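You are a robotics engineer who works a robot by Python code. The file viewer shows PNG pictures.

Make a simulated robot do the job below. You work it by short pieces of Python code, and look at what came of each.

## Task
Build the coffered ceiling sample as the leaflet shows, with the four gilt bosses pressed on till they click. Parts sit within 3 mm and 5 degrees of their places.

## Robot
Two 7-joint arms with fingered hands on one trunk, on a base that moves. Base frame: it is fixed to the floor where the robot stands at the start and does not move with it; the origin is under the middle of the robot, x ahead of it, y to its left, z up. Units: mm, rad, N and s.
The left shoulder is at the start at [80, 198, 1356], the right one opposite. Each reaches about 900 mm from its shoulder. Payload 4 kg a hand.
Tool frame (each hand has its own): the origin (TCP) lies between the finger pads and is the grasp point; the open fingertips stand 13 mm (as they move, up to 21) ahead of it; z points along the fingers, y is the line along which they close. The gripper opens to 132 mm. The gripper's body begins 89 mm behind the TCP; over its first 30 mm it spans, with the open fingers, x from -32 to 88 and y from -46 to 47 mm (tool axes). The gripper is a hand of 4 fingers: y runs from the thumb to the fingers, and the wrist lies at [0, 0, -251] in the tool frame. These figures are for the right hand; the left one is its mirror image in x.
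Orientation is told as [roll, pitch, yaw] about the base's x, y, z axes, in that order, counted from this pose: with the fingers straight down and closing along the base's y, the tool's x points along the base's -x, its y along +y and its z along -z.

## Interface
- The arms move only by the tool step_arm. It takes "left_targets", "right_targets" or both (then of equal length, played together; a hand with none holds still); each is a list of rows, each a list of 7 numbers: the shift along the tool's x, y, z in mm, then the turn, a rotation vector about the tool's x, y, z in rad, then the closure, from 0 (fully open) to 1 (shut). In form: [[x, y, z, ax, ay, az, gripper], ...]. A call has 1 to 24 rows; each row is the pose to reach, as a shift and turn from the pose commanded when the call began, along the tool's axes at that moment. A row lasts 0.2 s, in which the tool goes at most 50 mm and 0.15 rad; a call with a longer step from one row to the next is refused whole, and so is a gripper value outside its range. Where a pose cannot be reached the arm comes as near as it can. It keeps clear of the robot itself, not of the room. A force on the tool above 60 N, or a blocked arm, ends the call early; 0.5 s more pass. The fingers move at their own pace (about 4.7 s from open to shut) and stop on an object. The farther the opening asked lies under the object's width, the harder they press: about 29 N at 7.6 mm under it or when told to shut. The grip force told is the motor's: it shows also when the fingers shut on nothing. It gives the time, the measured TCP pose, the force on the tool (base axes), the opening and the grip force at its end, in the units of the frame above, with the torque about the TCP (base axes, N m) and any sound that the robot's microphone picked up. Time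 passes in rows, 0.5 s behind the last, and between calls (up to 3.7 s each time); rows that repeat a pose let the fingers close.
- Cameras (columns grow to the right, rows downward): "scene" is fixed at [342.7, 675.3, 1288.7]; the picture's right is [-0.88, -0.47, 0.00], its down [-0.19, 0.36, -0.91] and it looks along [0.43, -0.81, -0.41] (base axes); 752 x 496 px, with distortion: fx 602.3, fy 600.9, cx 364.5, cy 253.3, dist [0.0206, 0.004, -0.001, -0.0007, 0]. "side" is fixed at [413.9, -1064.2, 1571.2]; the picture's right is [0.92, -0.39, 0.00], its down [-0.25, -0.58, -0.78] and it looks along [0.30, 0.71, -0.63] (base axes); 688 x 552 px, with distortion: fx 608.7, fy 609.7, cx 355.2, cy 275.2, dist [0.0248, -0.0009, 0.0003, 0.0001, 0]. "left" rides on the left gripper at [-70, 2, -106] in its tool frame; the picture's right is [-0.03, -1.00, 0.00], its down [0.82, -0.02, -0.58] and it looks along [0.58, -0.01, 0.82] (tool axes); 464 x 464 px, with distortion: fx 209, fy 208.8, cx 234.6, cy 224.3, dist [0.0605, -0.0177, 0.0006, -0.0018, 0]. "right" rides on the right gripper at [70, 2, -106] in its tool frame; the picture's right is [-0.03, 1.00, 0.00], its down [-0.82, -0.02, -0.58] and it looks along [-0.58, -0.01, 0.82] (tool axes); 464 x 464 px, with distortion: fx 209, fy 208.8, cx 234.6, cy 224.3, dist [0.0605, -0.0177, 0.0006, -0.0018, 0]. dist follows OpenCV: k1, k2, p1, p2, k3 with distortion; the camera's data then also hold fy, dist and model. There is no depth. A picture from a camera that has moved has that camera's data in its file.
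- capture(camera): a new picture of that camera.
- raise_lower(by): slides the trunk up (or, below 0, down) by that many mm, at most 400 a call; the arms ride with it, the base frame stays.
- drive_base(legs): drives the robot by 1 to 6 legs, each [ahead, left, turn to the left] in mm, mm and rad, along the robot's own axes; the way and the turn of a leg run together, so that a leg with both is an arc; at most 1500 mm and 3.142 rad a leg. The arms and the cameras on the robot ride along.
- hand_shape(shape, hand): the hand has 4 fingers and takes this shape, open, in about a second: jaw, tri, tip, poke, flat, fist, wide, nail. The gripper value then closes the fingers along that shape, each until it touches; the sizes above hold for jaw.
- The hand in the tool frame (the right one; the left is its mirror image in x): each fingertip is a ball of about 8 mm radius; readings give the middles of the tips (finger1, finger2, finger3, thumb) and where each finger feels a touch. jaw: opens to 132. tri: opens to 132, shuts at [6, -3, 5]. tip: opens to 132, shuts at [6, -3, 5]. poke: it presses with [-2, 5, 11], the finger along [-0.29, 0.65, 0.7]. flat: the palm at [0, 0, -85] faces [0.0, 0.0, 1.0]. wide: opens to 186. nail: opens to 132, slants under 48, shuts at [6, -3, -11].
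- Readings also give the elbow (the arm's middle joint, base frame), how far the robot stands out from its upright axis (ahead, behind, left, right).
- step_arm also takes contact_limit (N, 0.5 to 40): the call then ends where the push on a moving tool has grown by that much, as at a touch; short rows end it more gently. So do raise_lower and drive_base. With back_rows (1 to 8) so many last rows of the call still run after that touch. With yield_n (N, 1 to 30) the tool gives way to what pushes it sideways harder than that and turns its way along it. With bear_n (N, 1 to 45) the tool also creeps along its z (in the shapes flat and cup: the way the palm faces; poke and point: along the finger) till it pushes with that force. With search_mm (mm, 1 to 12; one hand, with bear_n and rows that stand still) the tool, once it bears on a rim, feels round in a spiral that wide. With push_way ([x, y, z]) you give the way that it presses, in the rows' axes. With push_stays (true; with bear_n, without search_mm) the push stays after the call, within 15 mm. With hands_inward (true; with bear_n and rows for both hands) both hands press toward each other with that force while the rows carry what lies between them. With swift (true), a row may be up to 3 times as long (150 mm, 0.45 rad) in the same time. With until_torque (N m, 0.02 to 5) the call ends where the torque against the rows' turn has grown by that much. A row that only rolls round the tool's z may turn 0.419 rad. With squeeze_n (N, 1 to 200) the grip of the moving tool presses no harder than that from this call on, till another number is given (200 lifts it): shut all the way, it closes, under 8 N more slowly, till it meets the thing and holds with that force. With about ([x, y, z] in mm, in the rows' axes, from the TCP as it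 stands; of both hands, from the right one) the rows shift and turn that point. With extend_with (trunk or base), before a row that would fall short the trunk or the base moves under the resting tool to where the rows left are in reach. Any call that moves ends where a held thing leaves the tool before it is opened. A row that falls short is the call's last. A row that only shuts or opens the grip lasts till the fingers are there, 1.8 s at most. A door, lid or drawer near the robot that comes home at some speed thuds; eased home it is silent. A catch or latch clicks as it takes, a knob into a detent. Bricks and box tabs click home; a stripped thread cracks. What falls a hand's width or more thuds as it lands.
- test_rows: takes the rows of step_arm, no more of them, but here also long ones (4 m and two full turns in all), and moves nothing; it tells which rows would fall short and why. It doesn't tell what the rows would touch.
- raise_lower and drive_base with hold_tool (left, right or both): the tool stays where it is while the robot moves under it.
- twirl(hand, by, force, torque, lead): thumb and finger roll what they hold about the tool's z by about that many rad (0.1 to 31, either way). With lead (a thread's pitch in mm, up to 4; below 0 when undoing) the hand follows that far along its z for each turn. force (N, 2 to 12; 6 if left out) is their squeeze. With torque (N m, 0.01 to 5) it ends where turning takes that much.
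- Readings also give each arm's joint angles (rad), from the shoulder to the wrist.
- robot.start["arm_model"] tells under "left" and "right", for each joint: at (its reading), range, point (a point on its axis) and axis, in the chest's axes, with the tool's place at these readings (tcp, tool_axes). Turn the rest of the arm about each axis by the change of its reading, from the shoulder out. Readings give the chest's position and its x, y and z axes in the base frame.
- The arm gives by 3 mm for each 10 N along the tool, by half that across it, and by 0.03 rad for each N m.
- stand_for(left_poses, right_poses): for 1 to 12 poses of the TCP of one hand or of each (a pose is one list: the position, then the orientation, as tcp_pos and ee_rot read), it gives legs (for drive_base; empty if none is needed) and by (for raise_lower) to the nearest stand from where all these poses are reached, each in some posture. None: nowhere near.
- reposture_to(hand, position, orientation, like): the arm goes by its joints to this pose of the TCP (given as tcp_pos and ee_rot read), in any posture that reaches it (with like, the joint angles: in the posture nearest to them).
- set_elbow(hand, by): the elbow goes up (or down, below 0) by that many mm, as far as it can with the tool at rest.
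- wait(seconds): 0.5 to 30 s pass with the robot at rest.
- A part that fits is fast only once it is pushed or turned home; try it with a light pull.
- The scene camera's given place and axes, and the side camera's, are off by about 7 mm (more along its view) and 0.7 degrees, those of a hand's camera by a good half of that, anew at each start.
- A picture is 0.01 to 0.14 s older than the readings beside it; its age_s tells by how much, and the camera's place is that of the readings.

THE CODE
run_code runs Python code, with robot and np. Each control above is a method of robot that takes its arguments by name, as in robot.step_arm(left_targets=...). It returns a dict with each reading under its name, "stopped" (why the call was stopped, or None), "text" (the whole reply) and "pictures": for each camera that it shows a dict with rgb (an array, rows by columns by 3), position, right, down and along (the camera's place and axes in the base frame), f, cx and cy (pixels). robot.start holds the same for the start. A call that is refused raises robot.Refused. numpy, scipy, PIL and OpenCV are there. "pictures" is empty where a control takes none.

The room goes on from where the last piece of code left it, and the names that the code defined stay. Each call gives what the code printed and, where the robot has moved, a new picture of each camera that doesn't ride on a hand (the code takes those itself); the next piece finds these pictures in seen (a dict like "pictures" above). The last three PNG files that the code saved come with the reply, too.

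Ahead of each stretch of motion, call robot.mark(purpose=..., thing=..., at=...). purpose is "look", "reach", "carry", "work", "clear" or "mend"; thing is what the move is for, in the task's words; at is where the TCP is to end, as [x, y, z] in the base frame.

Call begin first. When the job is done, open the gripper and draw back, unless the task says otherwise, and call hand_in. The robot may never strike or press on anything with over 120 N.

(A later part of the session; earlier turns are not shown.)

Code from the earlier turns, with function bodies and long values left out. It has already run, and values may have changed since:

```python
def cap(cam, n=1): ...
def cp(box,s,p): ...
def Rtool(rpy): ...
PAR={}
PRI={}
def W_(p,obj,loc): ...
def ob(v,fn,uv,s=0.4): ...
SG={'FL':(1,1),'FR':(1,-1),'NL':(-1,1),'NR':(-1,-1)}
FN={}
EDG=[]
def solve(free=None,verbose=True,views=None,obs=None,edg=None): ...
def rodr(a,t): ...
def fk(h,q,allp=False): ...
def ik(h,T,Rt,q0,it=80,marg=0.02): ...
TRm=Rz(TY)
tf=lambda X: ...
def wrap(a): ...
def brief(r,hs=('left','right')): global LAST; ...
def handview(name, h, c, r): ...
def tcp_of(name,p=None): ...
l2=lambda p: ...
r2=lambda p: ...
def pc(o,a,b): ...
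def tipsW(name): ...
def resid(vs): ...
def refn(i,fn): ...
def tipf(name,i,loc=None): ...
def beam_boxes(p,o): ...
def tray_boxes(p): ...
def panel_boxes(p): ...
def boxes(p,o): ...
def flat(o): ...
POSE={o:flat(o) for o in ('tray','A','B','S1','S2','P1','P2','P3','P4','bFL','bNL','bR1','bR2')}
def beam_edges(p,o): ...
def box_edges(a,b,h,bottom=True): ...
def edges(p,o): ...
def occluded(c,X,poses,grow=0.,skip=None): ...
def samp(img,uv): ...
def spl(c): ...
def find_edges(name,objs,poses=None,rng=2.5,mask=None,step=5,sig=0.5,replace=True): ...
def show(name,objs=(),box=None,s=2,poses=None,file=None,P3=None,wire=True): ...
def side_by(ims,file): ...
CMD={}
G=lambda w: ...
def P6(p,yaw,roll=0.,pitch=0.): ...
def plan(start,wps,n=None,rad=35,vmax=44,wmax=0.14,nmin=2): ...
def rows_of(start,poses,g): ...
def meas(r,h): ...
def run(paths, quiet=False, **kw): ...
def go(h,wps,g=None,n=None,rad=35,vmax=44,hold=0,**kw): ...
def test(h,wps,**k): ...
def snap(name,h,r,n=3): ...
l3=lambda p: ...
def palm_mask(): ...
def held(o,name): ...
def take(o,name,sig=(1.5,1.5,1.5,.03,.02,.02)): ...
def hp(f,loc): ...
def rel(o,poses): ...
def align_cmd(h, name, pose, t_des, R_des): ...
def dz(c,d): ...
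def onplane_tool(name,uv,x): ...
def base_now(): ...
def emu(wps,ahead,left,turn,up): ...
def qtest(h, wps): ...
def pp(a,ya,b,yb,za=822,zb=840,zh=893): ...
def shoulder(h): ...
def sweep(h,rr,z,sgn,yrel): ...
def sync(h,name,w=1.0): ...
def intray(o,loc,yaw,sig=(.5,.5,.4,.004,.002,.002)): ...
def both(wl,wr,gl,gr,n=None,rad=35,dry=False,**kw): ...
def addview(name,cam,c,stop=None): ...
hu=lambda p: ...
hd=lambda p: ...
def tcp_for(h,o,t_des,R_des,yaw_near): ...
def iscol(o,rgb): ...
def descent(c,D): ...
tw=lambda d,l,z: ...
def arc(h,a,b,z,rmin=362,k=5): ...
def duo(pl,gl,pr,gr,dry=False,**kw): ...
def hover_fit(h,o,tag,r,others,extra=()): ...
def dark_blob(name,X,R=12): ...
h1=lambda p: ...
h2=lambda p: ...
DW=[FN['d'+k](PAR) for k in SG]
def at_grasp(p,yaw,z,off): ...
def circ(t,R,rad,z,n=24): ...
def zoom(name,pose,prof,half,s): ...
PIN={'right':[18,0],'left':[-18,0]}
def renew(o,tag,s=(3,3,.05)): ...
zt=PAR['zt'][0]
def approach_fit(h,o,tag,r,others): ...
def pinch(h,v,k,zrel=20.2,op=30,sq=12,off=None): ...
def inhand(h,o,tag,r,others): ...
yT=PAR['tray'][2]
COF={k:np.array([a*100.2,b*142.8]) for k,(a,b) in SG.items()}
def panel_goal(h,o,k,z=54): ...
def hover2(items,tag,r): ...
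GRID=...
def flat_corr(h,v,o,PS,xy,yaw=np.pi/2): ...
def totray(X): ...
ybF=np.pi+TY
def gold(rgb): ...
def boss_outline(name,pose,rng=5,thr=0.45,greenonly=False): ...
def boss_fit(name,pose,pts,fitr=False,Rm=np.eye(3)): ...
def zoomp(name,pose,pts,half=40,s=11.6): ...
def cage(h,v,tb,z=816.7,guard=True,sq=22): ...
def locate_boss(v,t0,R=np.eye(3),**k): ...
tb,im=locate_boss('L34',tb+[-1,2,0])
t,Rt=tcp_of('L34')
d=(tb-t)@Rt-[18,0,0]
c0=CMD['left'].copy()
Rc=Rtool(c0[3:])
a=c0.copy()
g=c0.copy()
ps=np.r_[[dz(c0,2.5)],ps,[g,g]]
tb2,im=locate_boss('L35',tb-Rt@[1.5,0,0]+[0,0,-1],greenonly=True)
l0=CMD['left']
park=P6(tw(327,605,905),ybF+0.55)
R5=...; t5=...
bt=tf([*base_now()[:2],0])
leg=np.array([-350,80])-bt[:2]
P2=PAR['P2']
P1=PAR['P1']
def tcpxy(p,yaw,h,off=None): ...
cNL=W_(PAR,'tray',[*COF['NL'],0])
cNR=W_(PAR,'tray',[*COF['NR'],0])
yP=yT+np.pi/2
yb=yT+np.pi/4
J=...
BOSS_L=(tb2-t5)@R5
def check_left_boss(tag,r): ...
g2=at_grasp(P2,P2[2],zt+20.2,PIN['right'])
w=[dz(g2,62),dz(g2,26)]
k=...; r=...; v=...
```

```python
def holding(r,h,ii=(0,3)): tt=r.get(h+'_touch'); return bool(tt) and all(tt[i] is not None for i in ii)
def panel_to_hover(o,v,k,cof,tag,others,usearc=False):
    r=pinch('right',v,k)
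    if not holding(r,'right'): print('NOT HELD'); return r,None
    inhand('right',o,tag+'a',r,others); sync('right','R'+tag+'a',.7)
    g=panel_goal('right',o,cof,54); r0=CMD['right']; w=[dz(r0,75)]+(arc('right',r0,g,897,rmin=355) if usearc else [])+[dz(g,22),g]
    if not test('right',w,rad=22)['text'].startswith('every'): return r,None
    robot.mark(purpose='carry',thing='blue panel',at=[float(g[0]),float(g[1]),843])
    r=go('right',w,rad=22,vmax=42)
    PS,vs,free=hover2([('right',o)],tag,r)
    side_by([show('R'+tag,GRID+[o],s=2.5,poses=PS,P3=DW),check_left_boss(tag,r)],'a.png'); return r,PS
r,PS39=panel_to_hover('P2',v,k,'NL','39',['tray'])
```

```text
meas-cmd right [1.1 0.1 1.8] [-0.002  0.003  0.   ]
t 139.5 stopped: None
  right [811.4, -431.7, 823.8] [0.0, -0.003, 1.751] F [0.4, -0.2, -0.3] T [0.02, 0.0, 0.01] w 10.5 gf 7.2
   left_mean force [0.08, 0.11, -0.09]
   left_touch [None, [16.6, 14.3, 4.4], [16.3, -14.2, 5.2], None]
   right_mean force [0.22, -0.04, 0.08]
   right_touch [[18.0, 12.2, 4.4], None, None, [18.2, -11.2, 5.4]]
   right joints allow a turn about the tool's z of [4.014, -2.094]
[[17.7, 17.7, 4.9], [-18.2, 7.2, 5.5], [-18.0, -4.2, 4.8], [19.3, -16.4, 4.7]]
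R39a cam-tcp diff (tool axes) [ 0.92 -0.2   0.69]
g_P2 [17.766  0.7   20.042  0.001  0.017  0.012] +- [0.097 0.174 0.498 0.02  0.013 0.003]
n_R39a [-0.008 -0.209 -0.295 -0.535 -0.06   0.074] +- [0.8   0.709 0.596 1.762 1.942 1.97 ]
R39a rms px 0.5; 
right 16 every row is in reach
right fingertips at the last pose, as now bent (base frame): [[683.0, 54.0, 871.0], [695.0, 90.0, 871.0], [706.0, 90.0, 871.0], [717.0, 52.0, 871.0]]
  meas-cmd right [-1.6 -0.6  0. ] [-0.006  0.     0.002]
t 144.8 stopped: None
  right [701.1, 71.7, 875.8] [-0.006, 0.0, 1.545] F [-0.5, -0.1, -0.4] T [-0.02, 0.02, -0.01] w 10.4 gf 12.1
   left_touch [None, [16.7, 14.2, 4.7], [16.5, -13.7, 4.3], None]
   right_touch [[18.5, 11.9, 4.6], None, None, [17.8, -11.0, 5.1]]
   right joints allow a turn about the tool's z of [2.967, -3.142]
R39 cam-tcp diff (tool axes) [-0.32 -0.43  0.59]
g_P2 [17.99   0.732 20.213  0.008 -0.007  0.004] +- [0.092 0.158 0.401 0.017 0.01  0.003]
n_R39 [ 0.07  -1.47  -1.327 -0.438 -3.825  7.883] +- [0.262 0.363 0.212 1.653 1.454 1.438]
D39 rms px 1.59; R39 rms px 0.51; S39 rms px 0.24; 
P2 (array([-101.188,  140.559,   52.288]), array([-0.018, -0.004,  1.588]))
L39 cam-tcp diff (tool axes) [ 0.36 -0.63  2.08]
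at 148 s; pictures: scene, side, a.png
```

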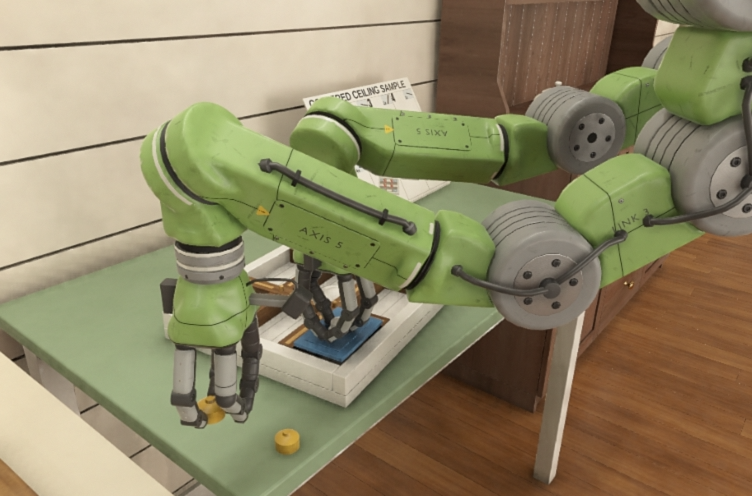

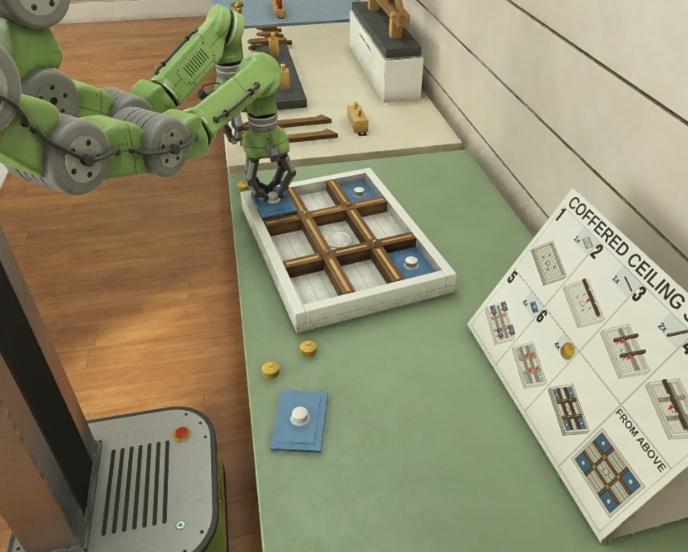

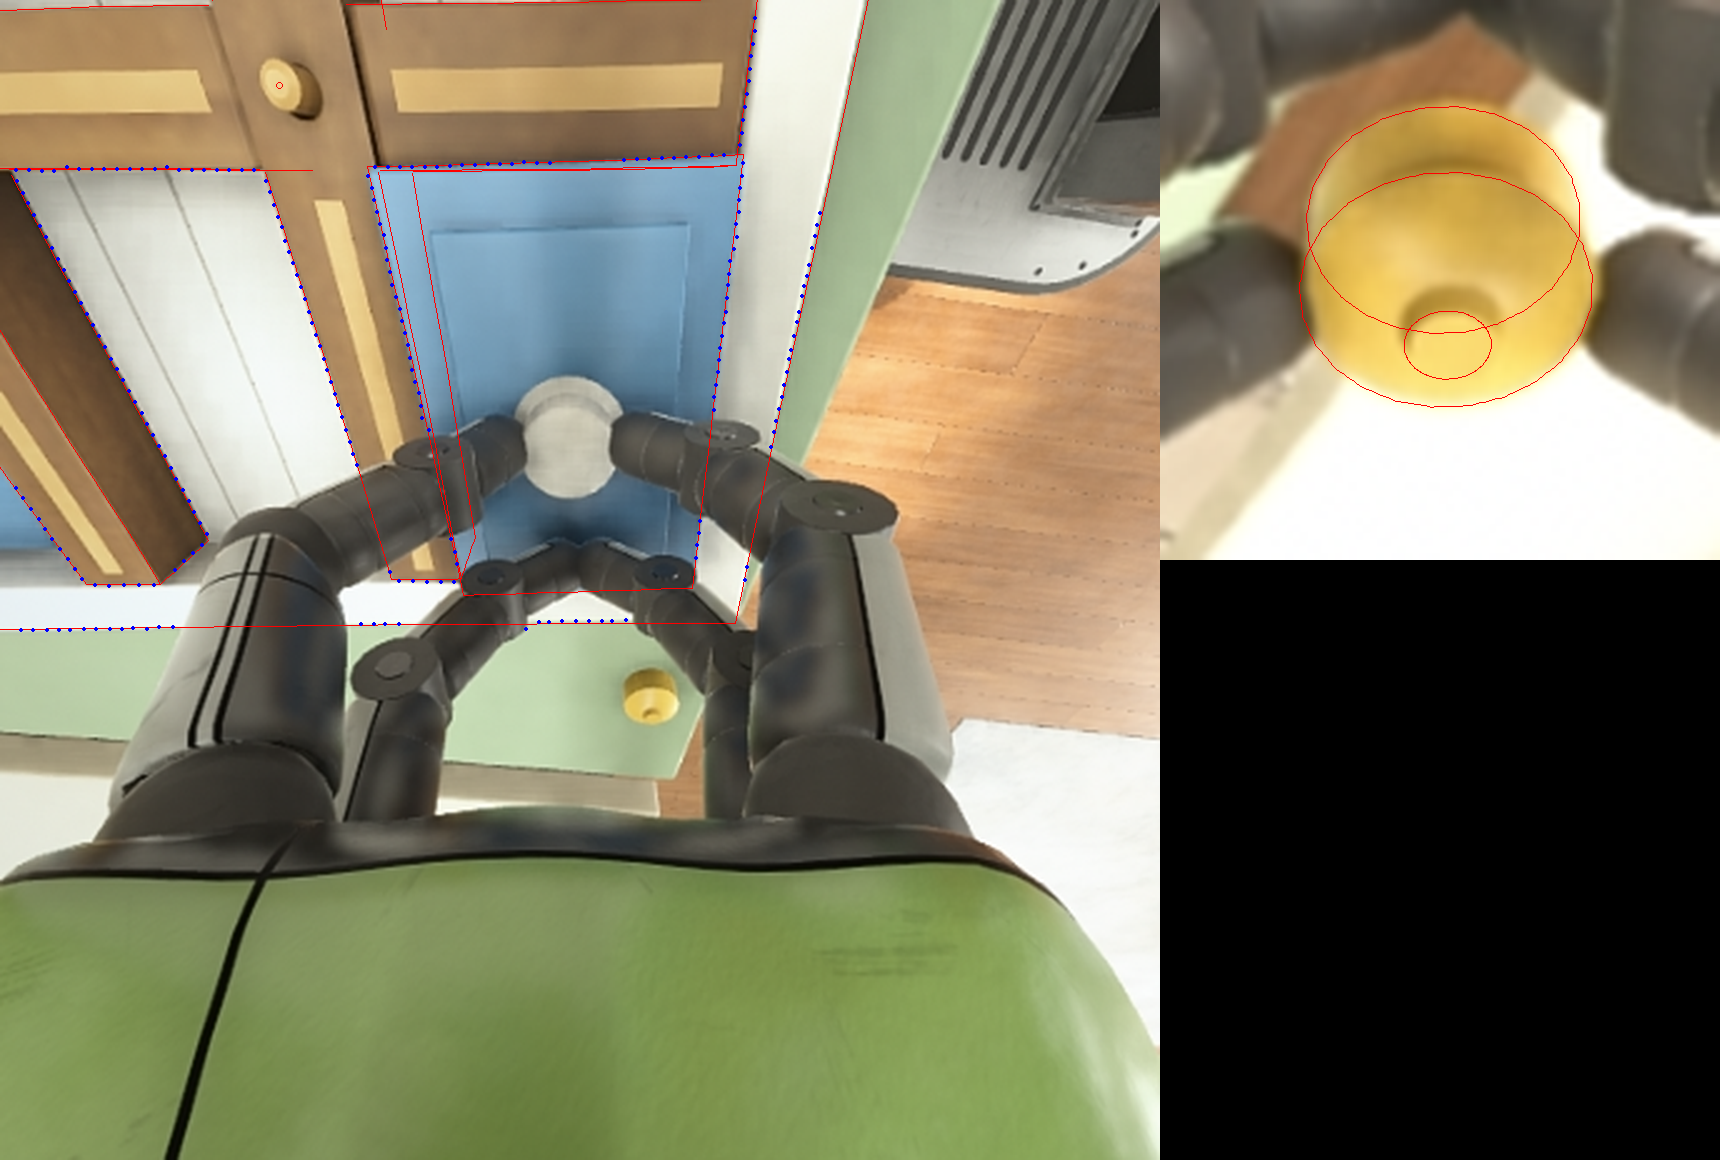

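```python
def tray_check(vs):
    keep=PAR['tray'].copy(); n0=len(EDG); E=[]
    for v in vs: E+=find_edges(v,['tray'],replace=False)
    del EDG[n0:]
    solve(['tray'],obs=[],edg=E,verbose=False); out=PAR['tray'].copy(); PAR['tray']=keep; return out
print(PAR['tray'].round(4),tray_check(['S0','D0']).round(4),tray_check(['S30','D39']).round(4),tray_check(['S39','D39']).round(4))
print([float(x[2]) for x in (PAR['tray'],tray_check(['S0','D0']),tray_check(['S30','D39']))])
ob('R39',FN['dNL'],cp((0,0),2.5,(275,84)),.6)
for o in ('A','B','S1','S2'): PRI['i_'+o]=(PAR['i_'+o].copy(),np.array([.4,.4,.1,.003,.001,.002]))
_=solve(['g_P2','n_R39','i_A','i_B','i_S1'],views=['R39','S39']); print(rel('P2',PS39)); resid(['R39'])
```

```text
[796.202 -91.889  -0.038] [796.261 -92.168  -0.038] [796.249 -91.685  -0.039] [796.108 -91.892  -0.037]
[-0.03773913662929701, -0.0383521682758013, -0.03899191460585307]
g_P2 [18.05   0.714 20.147  0.002  0.003  0.004] +- [0.094 0.161 0.41  0.018 0.01  0.003]
n_R39 [ 0.091 -0.562 -0.888 -2.134 -1.442  3.282] +- [0.316 0.366 0.267 1.839 1.621 1.614]
i_A [-0.31   0.396  0.503  0.003 -0.     0.   ] +- [0.34  0.271 0.099 0.003 0.001 0.002]
i_B [ 0.212  1.027  0.034  0.001 -0.001  0.   ] +- [0.263 0.338 0.101 0.003 0.001 0.002]
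i_S1 [-0.681  0.258  0.975 -0.    -0.     0.002] +- [0.176 0.197 0.1   0.003 0.001 0.002]
R39 rms px 0.35; S39 rms px 0.1; 
(array([-101.235,  141.176,   52.697]), array([-0.01 ,  0.008,  1.584]))
193 R39 [749. -15. 857.] [109.7  33.3] [ 1.1 -0.4]
at 148 s; pictures: none, as the robot has not moved
```

```python
def lower_panel(o,v,PS,xy):
    tr,_=rel(o,PS); c=flat_corr('right',v,o,PS,xy); D=tr[2]-20.6
    fr_=np.array([.0,.04,.11,.19,.28,.38,.5,.62,.74,.85,.93,.98,1])
    return run({'right':([dz(c,-D*f) for f in fr_],1)},contact_limit=3.5)
r=lower_panel('P2','R39',PS39,[-100.05,142.95])
snap('R40','right',r); PS40=dict(POSE); PS40['P2']=held('P2','R40'); print(rel('P2',PS40)); show('R40',['P2'],poses=PS40,file='a.png')
```

```text
correction [ 1.488  1.714  0.     0.     0.    -0.013]
  meas-cmd right [0.8 0.  5.4] [ 0.002  0.001 -0.002]
t 152.6 stopped: stopped in row 12 (right hand): the force on the tool changed by as much as was asked; the commanded pose now lies on the row's line, as far along as the tool got
  right [703.6, 72.8, 847.8] [-0.006, 0.003, 1.533] F [0.2, -1.6, -0.3] T [0.01, 0.02, 0.04] w 10.3 gf 11.8
   left_touch [None, [17.1, 14.2, 5.0], [17.1, -14.4, 5.3], None]
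   right_touch [[17.7, 12.6, 5.1], None, None, [17.5, -11.3, 4.9]]
   right joints allow a turn about the tool's z of [2.793, -3.142]
   stopped in row 12 (right hand) the force on the tool changed by as much as was asked; the commanded pose now lies on the row's line, as far along as the tool got
R40 cam-tcp diff (tool axes) [ 0.75 -0.49  0.4 ]
(array([-99.095, 142.593,  25.84 ]), array([-0.008,  0.009,  1.569]))
at 153 s; pictures: scene, side, a.png
```

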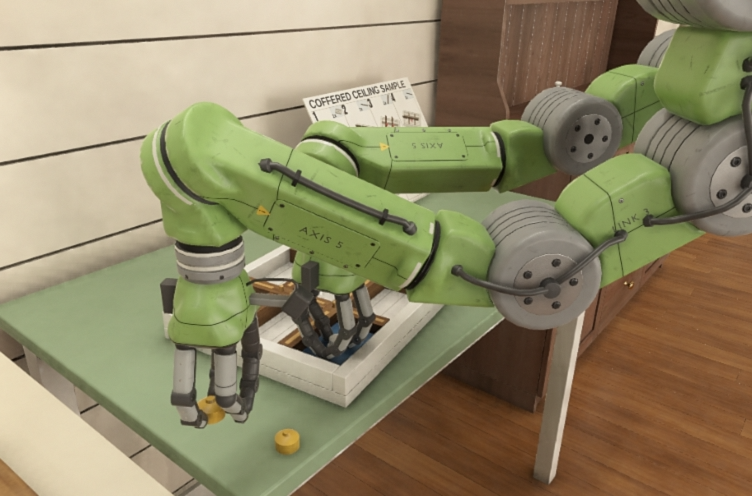

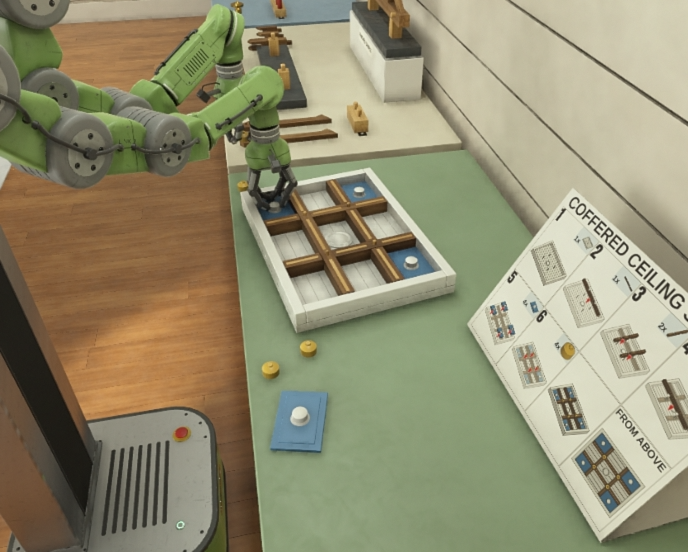

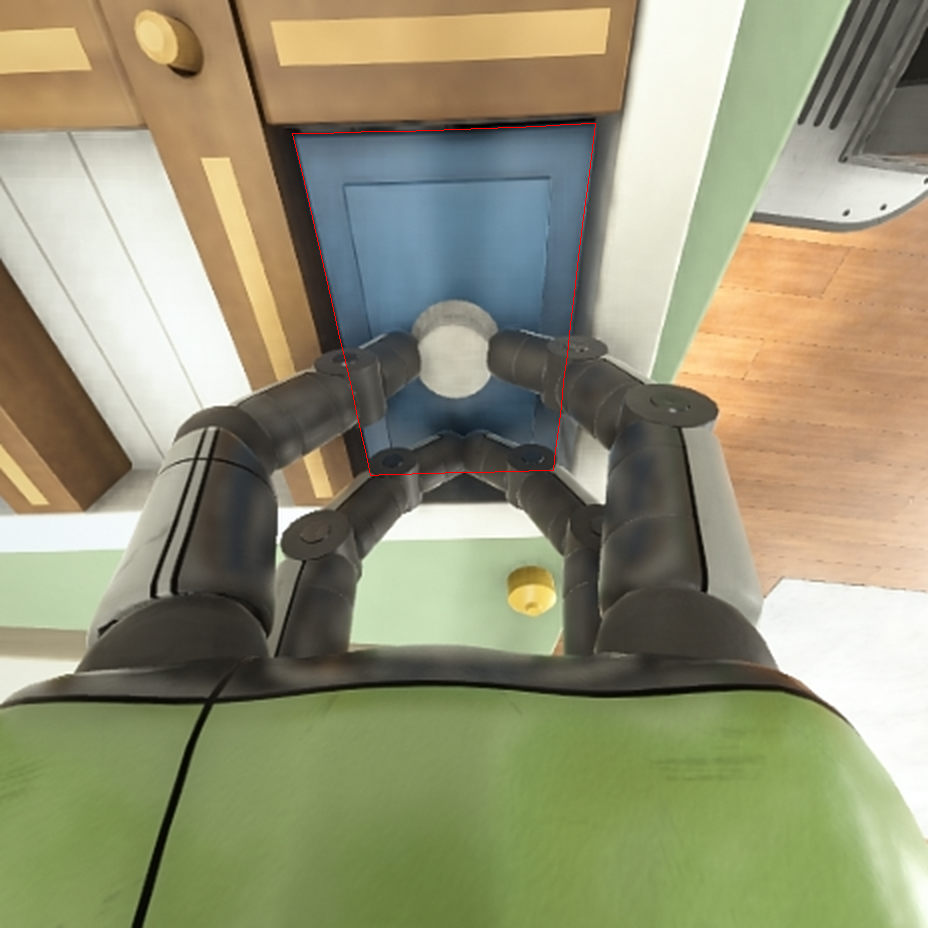

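```python
sync('right','R40'); r0=dz(CMD['right'],-1.2)
intray('P2',COF['NL'],np.pi/2,(.8,.8,2,.02,.02,.02))
robot.mark(purpose='clear',thing='blue panel',at=[float(r0[0]),float(r0[1]),895])
r=run({'right':([r0,r0],[1,G(26)])}); print(r['right_fingertips'])
snap('R41','right',r); im41=show('R41',['P2'])
tt=r.get('right_touch') or [None]*4; free_=all(x is None or abs(x[1])>25 for x in tt)
g1=at_grasp(P1,P1[2],zt+20.2,PIN['right']); w=[dz(r0,52)]+arc('right',r0,g1,896,rmin=358)+[dz(g1,70),dz(g1,26)]
if free_ and test('right',w+[g1],rad=20)['text'].startswith('every'):
    robot.mark(purpose='reach',thing='last blue panel',at=[float(x) for x in g1[:3]])
    ps=plan(r0,w,rad=[14]+[25]*6); gg=np.where(np.arange(len(ps))<2,G(26),G(33))
    r=run({'right':(ps,gg)})
    v,k=approach_fit('right','P1','42',r,['tray'])
    side_by([im41,show(v,['P1','tray'],P3=tipsW(v))],'a.png')
else: im41.save('a.png')
```

```text
meas-cmd right [0.9 1.5 0.4] [ 0.    -0.002  0.   ]
t 154.5 stopped: None
  right [704.7, 73.9, 846.8] [-0.006, 0.001, 1.533] F [0.7, -0.6, 1.3] T [0.01, 0.0, 0.0] w 25.8 gf 0.0
   left_touch [None, [17.3, 14.1, 4.3], [16.8, -14.6, 4.8], None]
   right_touch [[18.3, 40.2, -2.4], None, [-17.9, -36.7, -0.9], None]
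   right joints allow a turn about the tool's z of [2.793, -3.142]
[[17.8, 23.0, 5.5], [-17.6, 19.9, 4.8], [-17.4, -19.2, 5.1], [19.4, -21.2, 6.2]]
R41 cam-tcp diff (tool axes) [-0.34  0.24  0.05]
right 17 every row is in reach
right fingertips at the last pose, as now bent (base frame): [[551.0, -477.0, 817.0], [569.0, -446.0, 817.0], [605.0, -464.0, 817.0], [590.0, -498.0, 816.0]]
  meas-cmd right [-2.3  2.   0.6] [0.004 0.    0.002]
t 159.7 stopped: None
  right [578.5, -470.3, 848.5] [0.004, 0.0, 1.112] F [-0.2, -0.2, -0.1] T [0.0, 0.0, -0.01] w 32.0 gf 0.1
   left_touch [None, [16.9, 13.8, 5.4], [17.2, -14.4, 4.9], None]
   right joints allow a turn about the tool's z of [4.189, -2.269]
R42 cam-tcp diff (tool axes) [ 0.21 -1.46 -0.5 ]
n_R42 [ 0.512  0.488 -1.39   1.617 -0.756 -0.376] +- [0.584 0.64  0.307 1.673 1.874 1.709]
P142 [ 572.47  -489.118    1.107] +- [0.531 0.515 0.003]
R42 rms px 0.35; 
origin in tool [20.37  -2.125 45.772] edge points 85
at 160 s; pictures: scene, side, a.png
```

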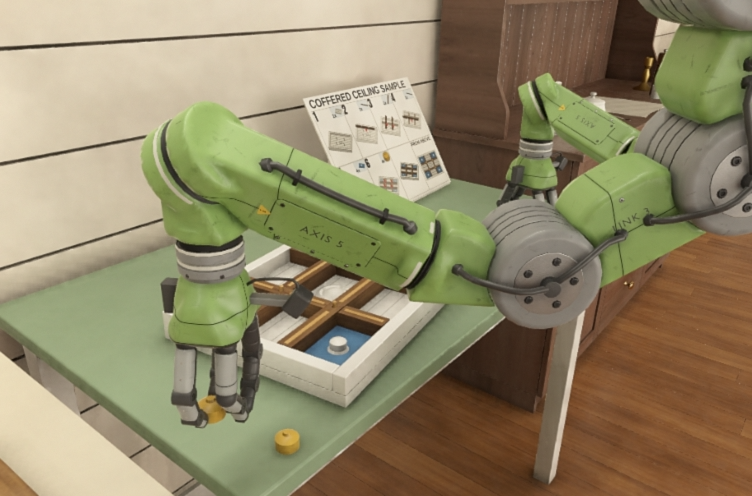

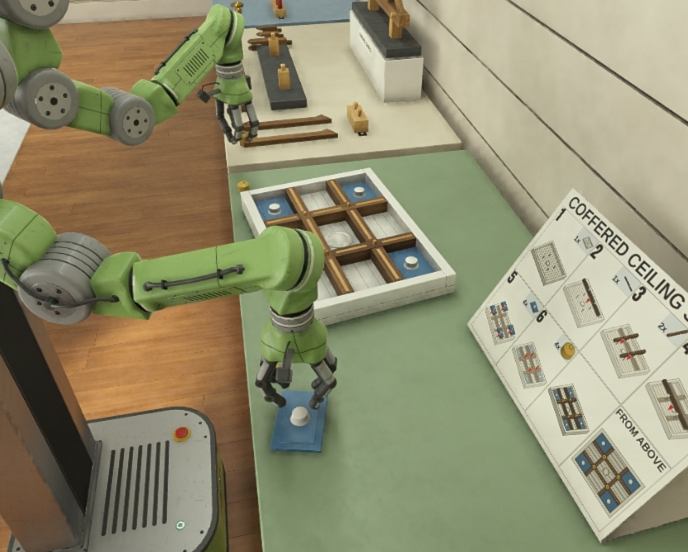

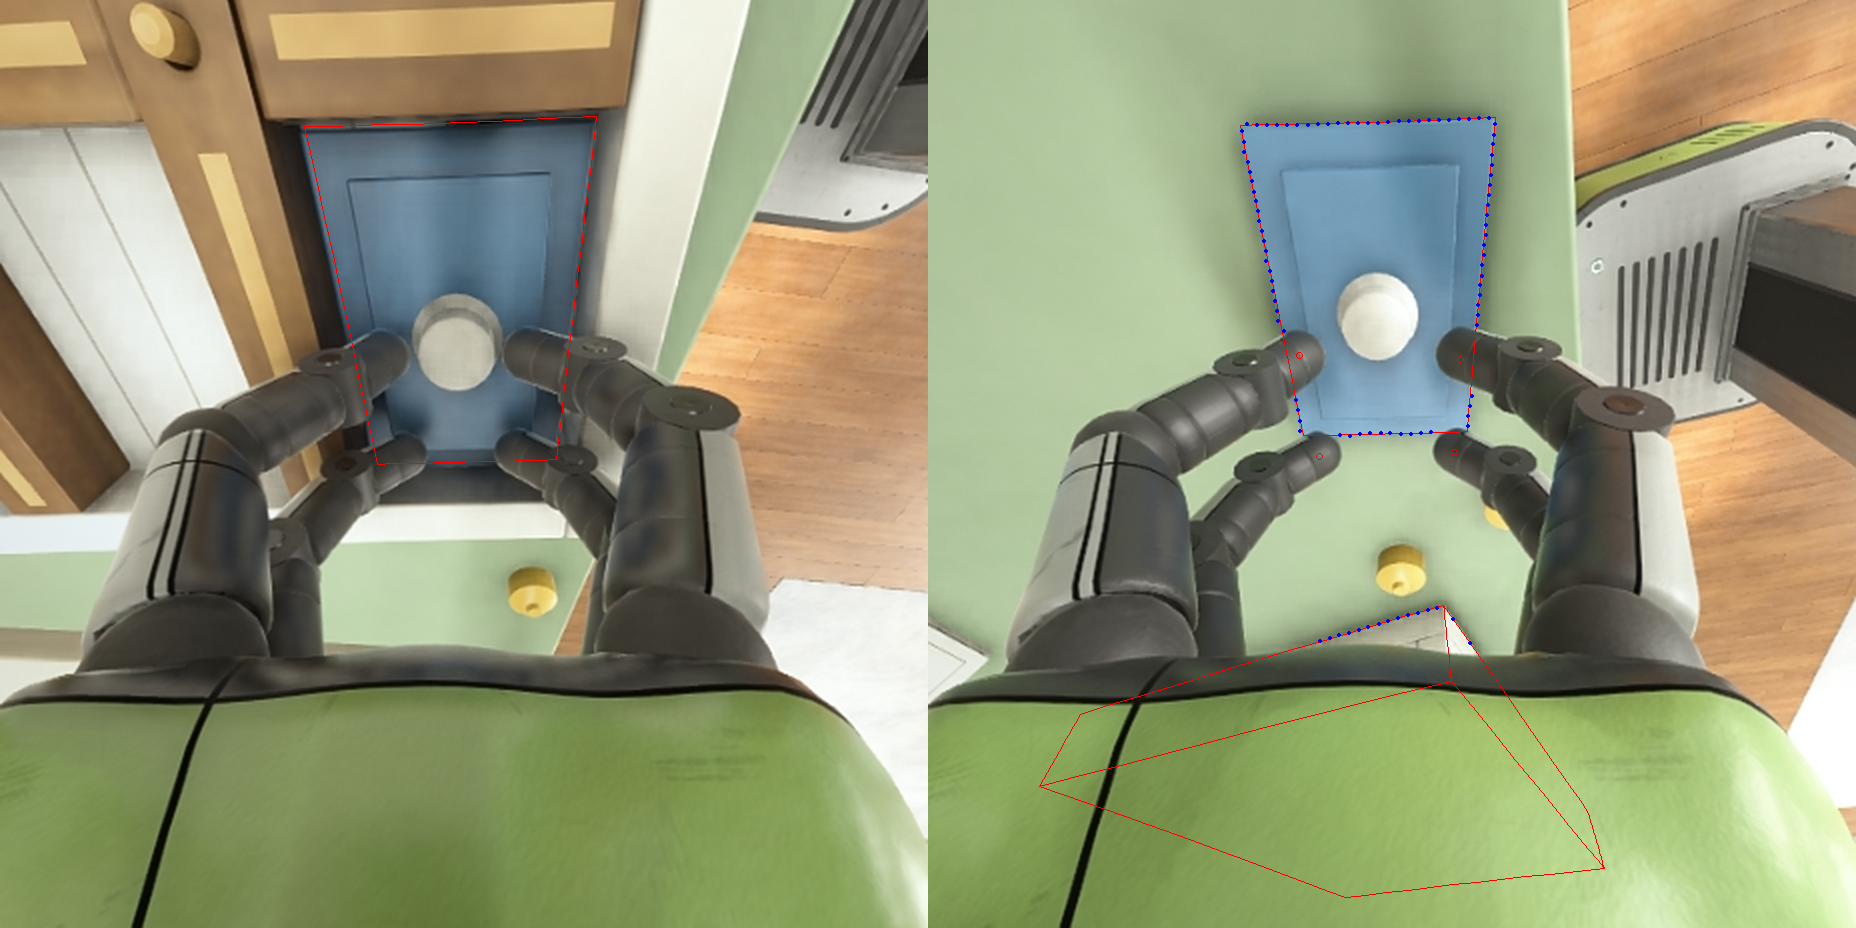

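```python
r,PS43=panel_to_hover('P1',v,k,'NR','43',['tray'],usearc=True)
if PS43:
    _=solve(['g_P1','n_R43','i_A','i_B','i_S2'],views=['R43','R39']); print(rel('P1',PS43))
```

```text
meas-cmd right [-0.3 -1.  -0.7] [-0.     0.003  0.   ]
t 165.5 stopped: None
  right [580.2, -474.0, 821.2] [0.004, 0.001, 1.112] F [0.4, -0.2, 0.9] T [-0.03, -0.01, -0.05] w 11.5 gf 5.7
   left_mean force [-0.07, 0.17, 0.03]
   left_touch [None, [17.7, 14.5, 5.2], [17.3, -13.8, 5.3], None]
   right_mean force [-0.01, -0.3, 0.99]
   right_touch [[18.4, 11.9, 4.1], None, None, [16.7, -11.9, 6.5]]
   right joints allow a turn about the tool's z of [4.014, -2.269]
[[17.5, 18.5, 5.6], [-18.2, 5.5, 3.8], [-17.4, -6.1, 3.8], [18.7, -15.7, 5.2]]
R43a cam-tcp diff (tool axes) [-0.67 -0.74 -1.93]
g_P1 [16.785  0.868 19.336 -0.001 -0.003  0.006] +- [0.098 0.174 0.478 0.02  0.012 0.003]
n_R43a [ 0.     0.    -0.    -0.007  0.007 -0.004] +- [0.8 0.8 0.8 2.  2.  2. ]
R43a rms px 0.45; 
right 11 every row is in reach
right fingertips at the last pose, as now bent (base frame): [[674.0, -232.0, 870.0], [687.0, -197.0, 871.0], [699.0, -197.0, 871.0], [708.0, -234.0, 870.0]]
  meas-cmd right [-0.6  2.2 -0.3] [ 0.005 -0.003 -0.003]
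t 169.0 stopped: None
  right [691.5, -211.8, 874.7] [0.005, -0.003, 1.541] F [0.1, 0.0, 0.0] T [0.01, 0.0, 0.01] w 11.4 gf 6.0
   left_touch [None, [17.1, 14.4, 4.5], [16.9, -13.7, 5.4], None]
   right_touch [[18.5, 12.7, 5.3], None, None, [17.4, -11.1, 5.1]]
   right joints allow a turn about the tool's z of [4.014, -2.443]
R43 cam-tcp diff (tool axes) [ 1.22 -1.4   0.09]
g_P1 [17.286  0.636 19.192  0.001  0.002  0.009] +- [0.204 0.182 0.451 0.02  0.012 0.004]
n_R43 [ 0.229  0.473  0.42  -3.752 -0.584  0.015] +- [0.204 0.238 0.172 1.111 1.    0.994]
R43 rms px 0.65; 
P1 (array([ -99.691, -141.597,   53.968]), array([-0.001,  0.002,  1.566]))
L43 cam-tcp diff (tool axes) [ 0.86 -0.84  2.25]
g_P1 [17.244  0.638 19.192  0.001  0.003  0.009] +- [0.204 0.182 0.451 0.02  0.012 0.004]
n_R43 [-0.044 -0.047  0.254 -0.396 -0.541  2.223] +- [0.275 0.374 0.331 1.322 1.111 1.099]
i_A [-0.627  0.413  0.522  0.003  0.    -0.002] +- [0.205 0.219 0.097 0.003 0.001 0.001]
i_B [ 0.017  0.739  0.039 -0.    -0.001 -0.002] +- [0.15  0.257 0.101 0.003 0.001 0.001]
i_S2 [-0.21   1.659  0.127 -0.     0.001  0.002] +- [0.4   0.359 0.103 0.003 0.001 0.002]
R39 rms px 0.35; R43 rms px 0.41; 
(array([-100.086, -141.665,   53.979]), array([-0.   , -0.001,  1.568]))
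at 172 s; pictures: scene, side, a.png
```

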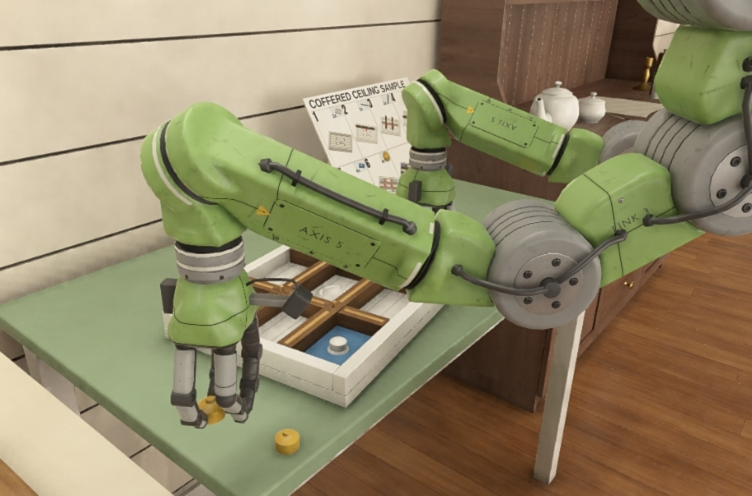

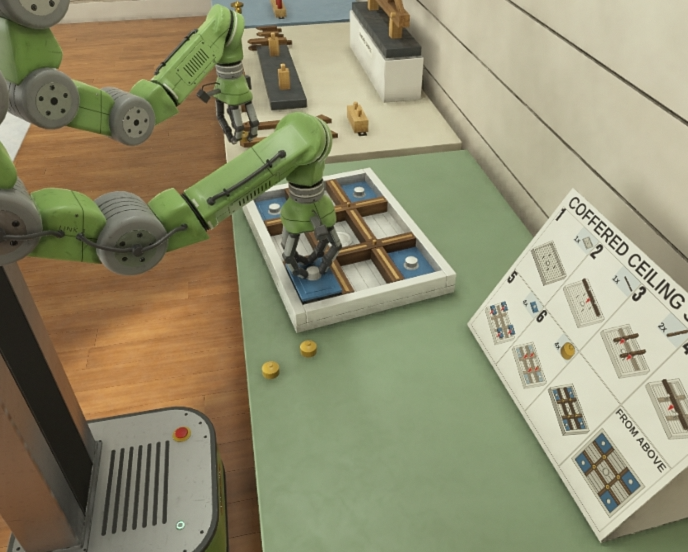

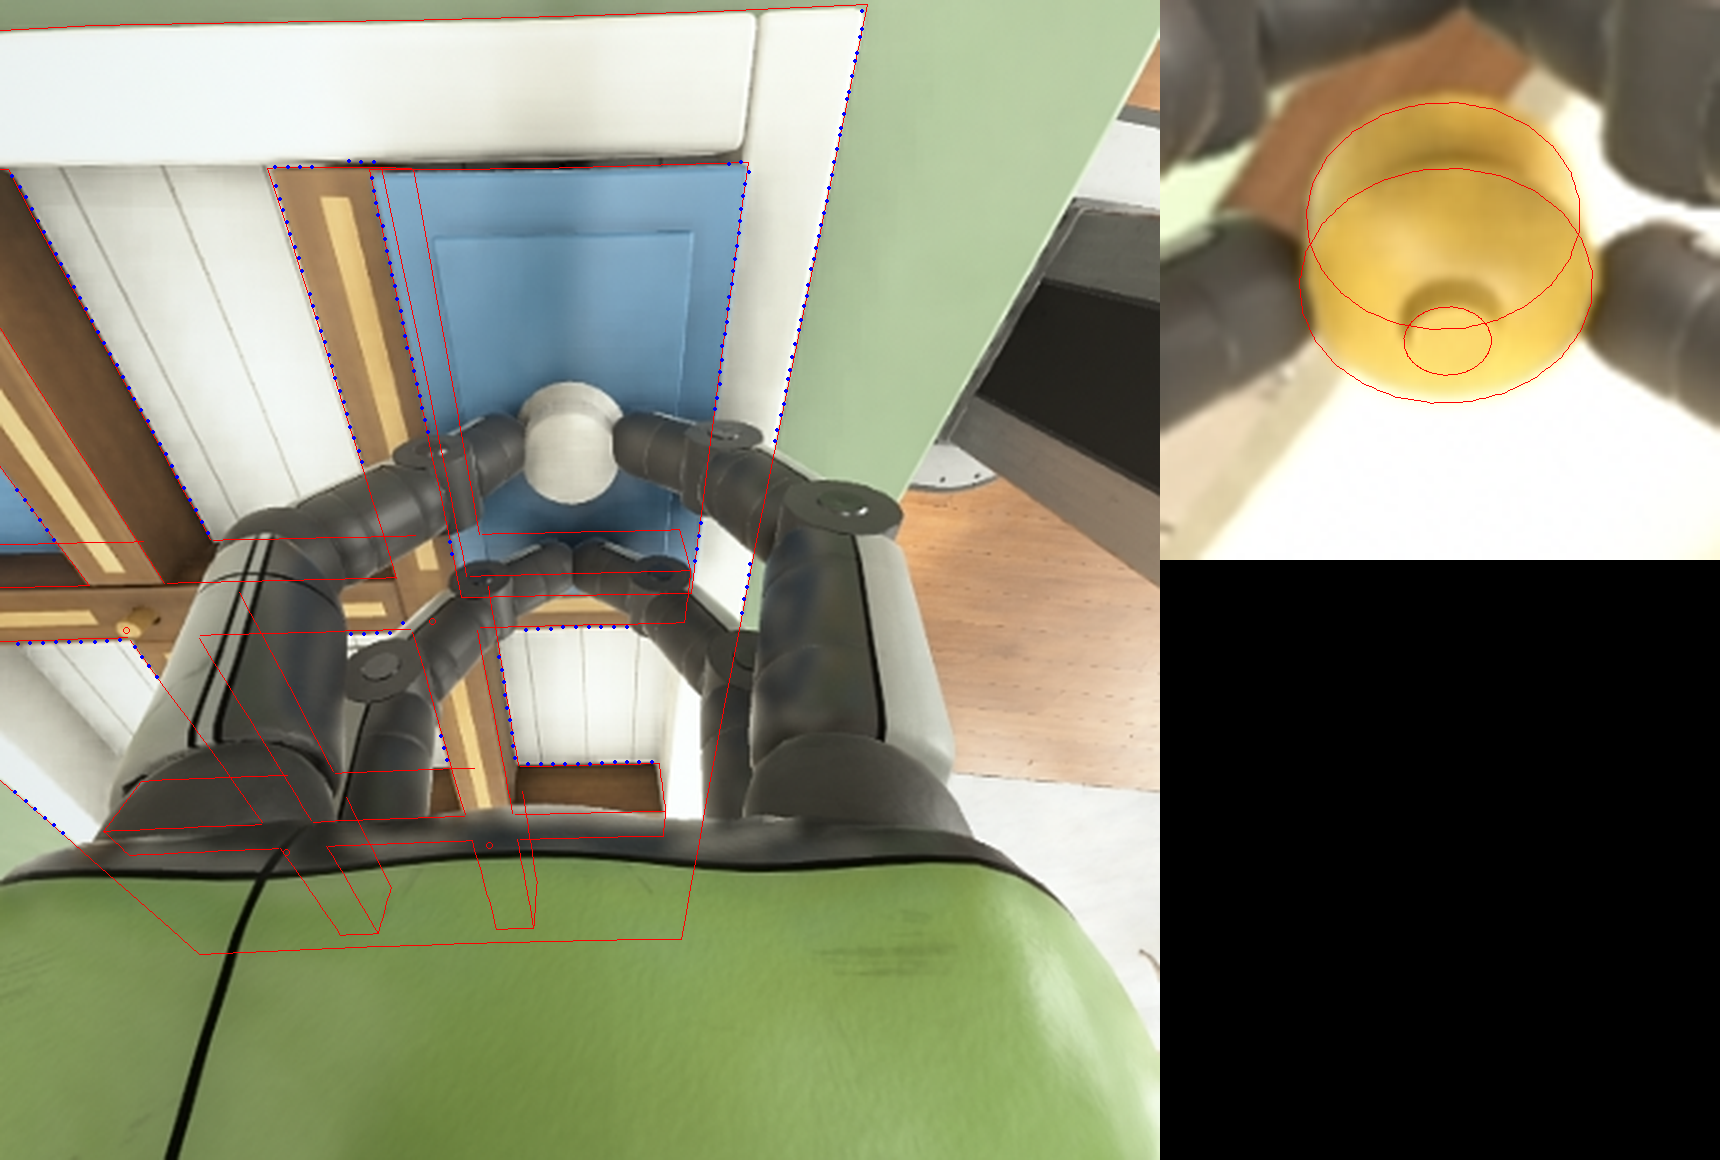

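```python
def lower_panel(o,v,PS,xy,zend=22.5):
    tr,_=rel(o,PS); c=flat_corr('right',v,o,PS,xy); D=tr[2]-zend
    fr_=np.array([.02,.06,.13,.2,.28,.38,.5,.62,.74,.85,.93,.98,1])
    return run({'right':([dz(c,-D*f) for f in fr_],1)},contact_limit=4)
r=lower_panel('P1','R43',PS43,[-100.4,-142.55])
snap('R44','right',r); PS44=dict(POSE); PS44['P1']=held('P1','R44'); print(rel('P1',PS44)); show('R44',['P1'],poses=PS44,file='a.png')
```

```text
correction [-0.4   -0.869  0.     0.     0.     0.003]
  meas-cmd right [-0.2 -2.3  0.2] [ 0.001  0.001 -0.005]
t 177.0 stopped: None
  right [691.4, -215.7, 843.6] [0.005, -0.002, 1.541] F [0.8, -0.4, 2.4] T [-0.08, 0.13, 0.06] w 11.5 gf 8.2
   left_touch [None, [17.0, 13.7, 5.0], [17.7, -13.6, 5.6], None]
   right_touch [[18.3, 12.4, 5.5], None, None, [17.9, -11.1, 5.7]]
   right joints allow a turn about the tool's z of [3.84, -2.443]
R44 cam-tcp diff (tool axes) [-0.59 -1.64 -1.64]
(array([ -99.833, -144.588,   23.527]), array([ 0.   , -0.   ,  1.566]))
at 177 s; pictures: scene, side, a.png
```

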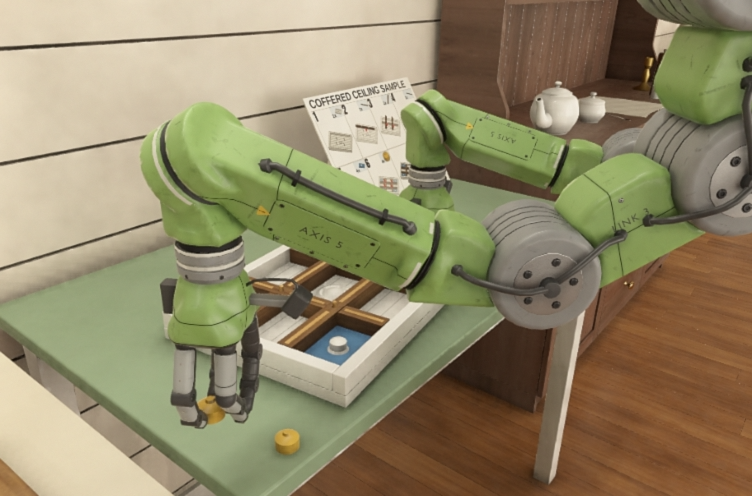

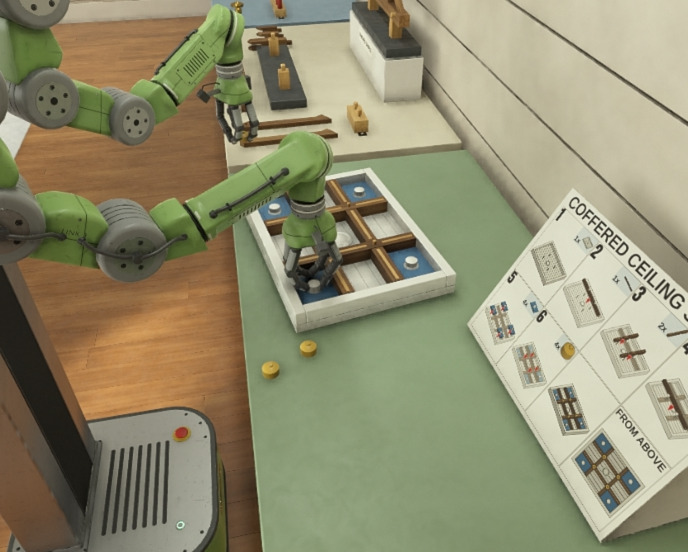

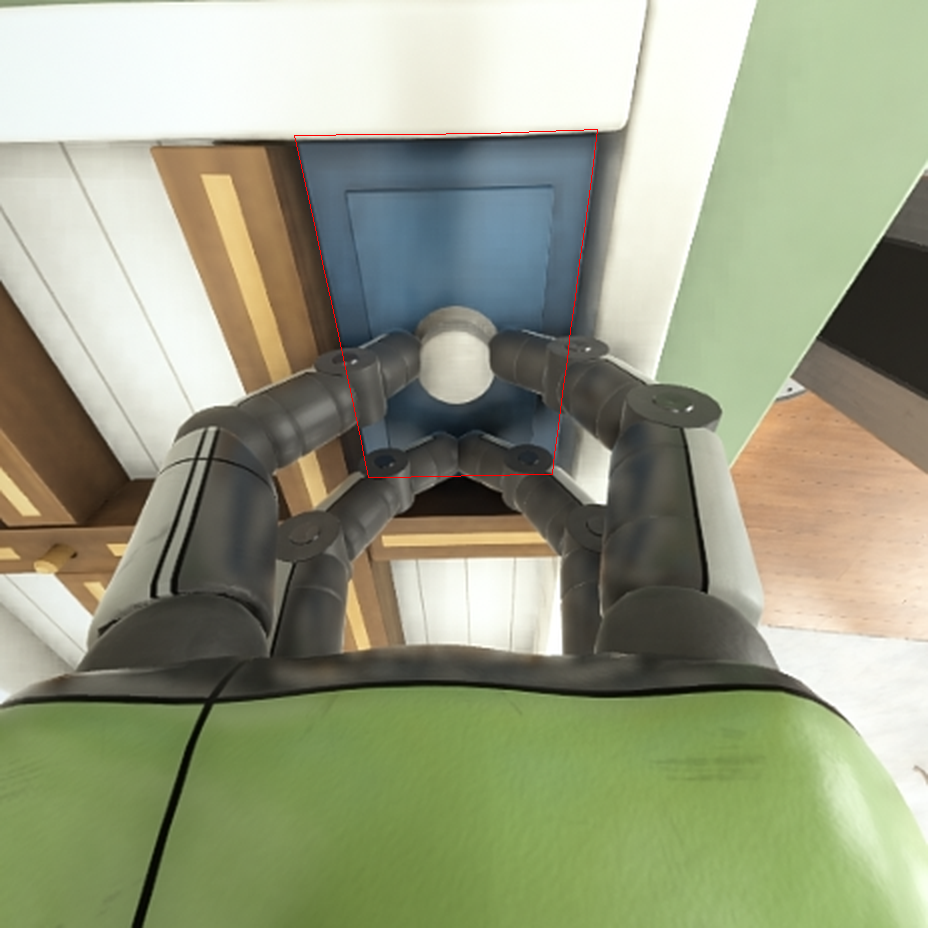

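```python
r0=CMD['right'].copy(); intray('P1',COF['NR'],np.pi/2,(.8,.8,2,.02,.02,.02))
robot.mark(purpose='clear',thing='last blue panel',at=[float(r0[0]),float(r0[1]),890])
r=run({'right':([r0],G(26))}); print(r['right_fingertips'])
snap('R45','right',r); im45=show('R45',['P1']); snap('L45','left',r); sync('left','L45'); sync('right','R45',.5); r0=CMD['right'].copy()
tt=r.get('right_touch') or [None]*4; free_=all(x is None or abs(x[1])>25 for x in tt)
yP=yT+np.pi/2; gb=at_grasp(PAR['bR1'],yP,815,PIN['right'])
wr=[dz(r0,46),P6(np.r_[gb[:2]+[0,-3],887],yP),P6(np.r_[gb[:2]+[0,-3],845],yP)]
def boss_goal(h,k,loc,yaw,z=60):
    return P6(W_(PAR,'tray',[50*SG[k][0],75*SG[k][1],z])-Rtool([0,0,yaw])@loc,yaw)
yL=yT+1.25*np.pi; gl=boss_goal('left','FR',BOSS_L,yL); wl=[dz(gl,24),gl]; print(gl)
if free_:
    robot.mark(purpose='carry',thing='gilt boss',at=[float(gl[0]),float(gl[1]),863])
    pl=plan(CMD['left'],wl,rad=24,vmax=42); pr=plan(r0,wr,n=10,rad=[14,16])
    r=duo(pl,1,pr,np.where(np.arange(len(pr))<3,G(26),G(38)))
    if r:
        snap('L46','left',r,5); snap('R46','right',r,5); addview('S46','scene',cap('scene',6)); addview('D46','side',cap('side',6))
        side_by([im45,show('R46',['tray'],P3=[W_(PAR,'bR1',[0,0,19.5])])],'a.png')
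        for it in range(2):
            find_edges('L46',GRID,mask=palm_mask(),rng=6-3.5*it); solve(['n_L46'],views=['L46'],verbose=it==1)
        show('L46',GRID,s=3,P3=DW,file='b.png')
```

```text
meas-cmd right [ 1.2 -1.9  2.3] [-0.004  0.002 -0.   ]
t 179.1 stopped: None
  right [692.8, -215.3, 845.7] [0.0, -0.001, 1.546] F [2.2, -0.1, 6.1] T [0.0, 0.0, 0.15] w 27.4 gf 0.1
   left_mean force [0.04, -0.01, -0.08]
   left_touch [None, [17.1, 13.4, 5.2], [17.2, -14.1, 5.2], None]
   right_mean force [2.28, 0.11, 3.41]
   right_touch [[18.4, 41.2, -2.7], None, [-19.0, -37.0, -1.5], None]
   right joints allow a turn about the tool's z of [3.84, -2.443]
[[17.6, 22.9, 4.3], [-18.5, 20.9, 5.4], [-17.6, -17.6, 3.6], [19.4, -20.7, 5.1]]
R45 cam-tcp diff (tool axes) [ 0.02 -1.64 -0.47]
L45 cam-tcp diff (tool axes) [ 0.2  -0.47  1.98]
[ 831.557 -179.414  876.403    0.       0.       3.889]
15 every row is in reach
left 
  meas-cmd left [ 1.9 -2.5  1.4] [ 0.001 -0.001  0.002]
  meas-cmd right [-1.  -2.8 -2.2] [-0.001  0.003 -0.005]
t 183.7 stopped: None
  left [833.5, -181.9, 877.8] [0.001, -0.001, -2.392] F [-0.1, -1.1, -1.0] T [0.0, 0.0, 0.01] w 7.4 gf 2.8
  right [634.6, -340.9, 842.8] [-0.001, 0.003, 1.528] F [0.0, 0.6, -0.4] T [0.02, 0.06, 0.02] w 37.8 gf 0.1
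   left_touch [None, [16.9, 14.2, 4.9], [16.8, -13.4, 4.4], None]
   left joints allow a turn about the tool's z of [5.236, -0.873]
   right joints allow a turn about the tool's z of [4.189, -2.269]
L46 cam-tcp diff (tool axes) [ 0.98 -1.83  1.17]
R46 cam-tcp diff (tool axes) [-0.98 -1.25 -0.99]
n_L46 [-2.138  1.091  1.575  1.405 -5.504 -3.291] +- [0.226 0.153 0.098 0.675 1.218 0.537]
L46 rms px 0.47;
at 187 s; pictures: scene, side, a.png, b.png
```

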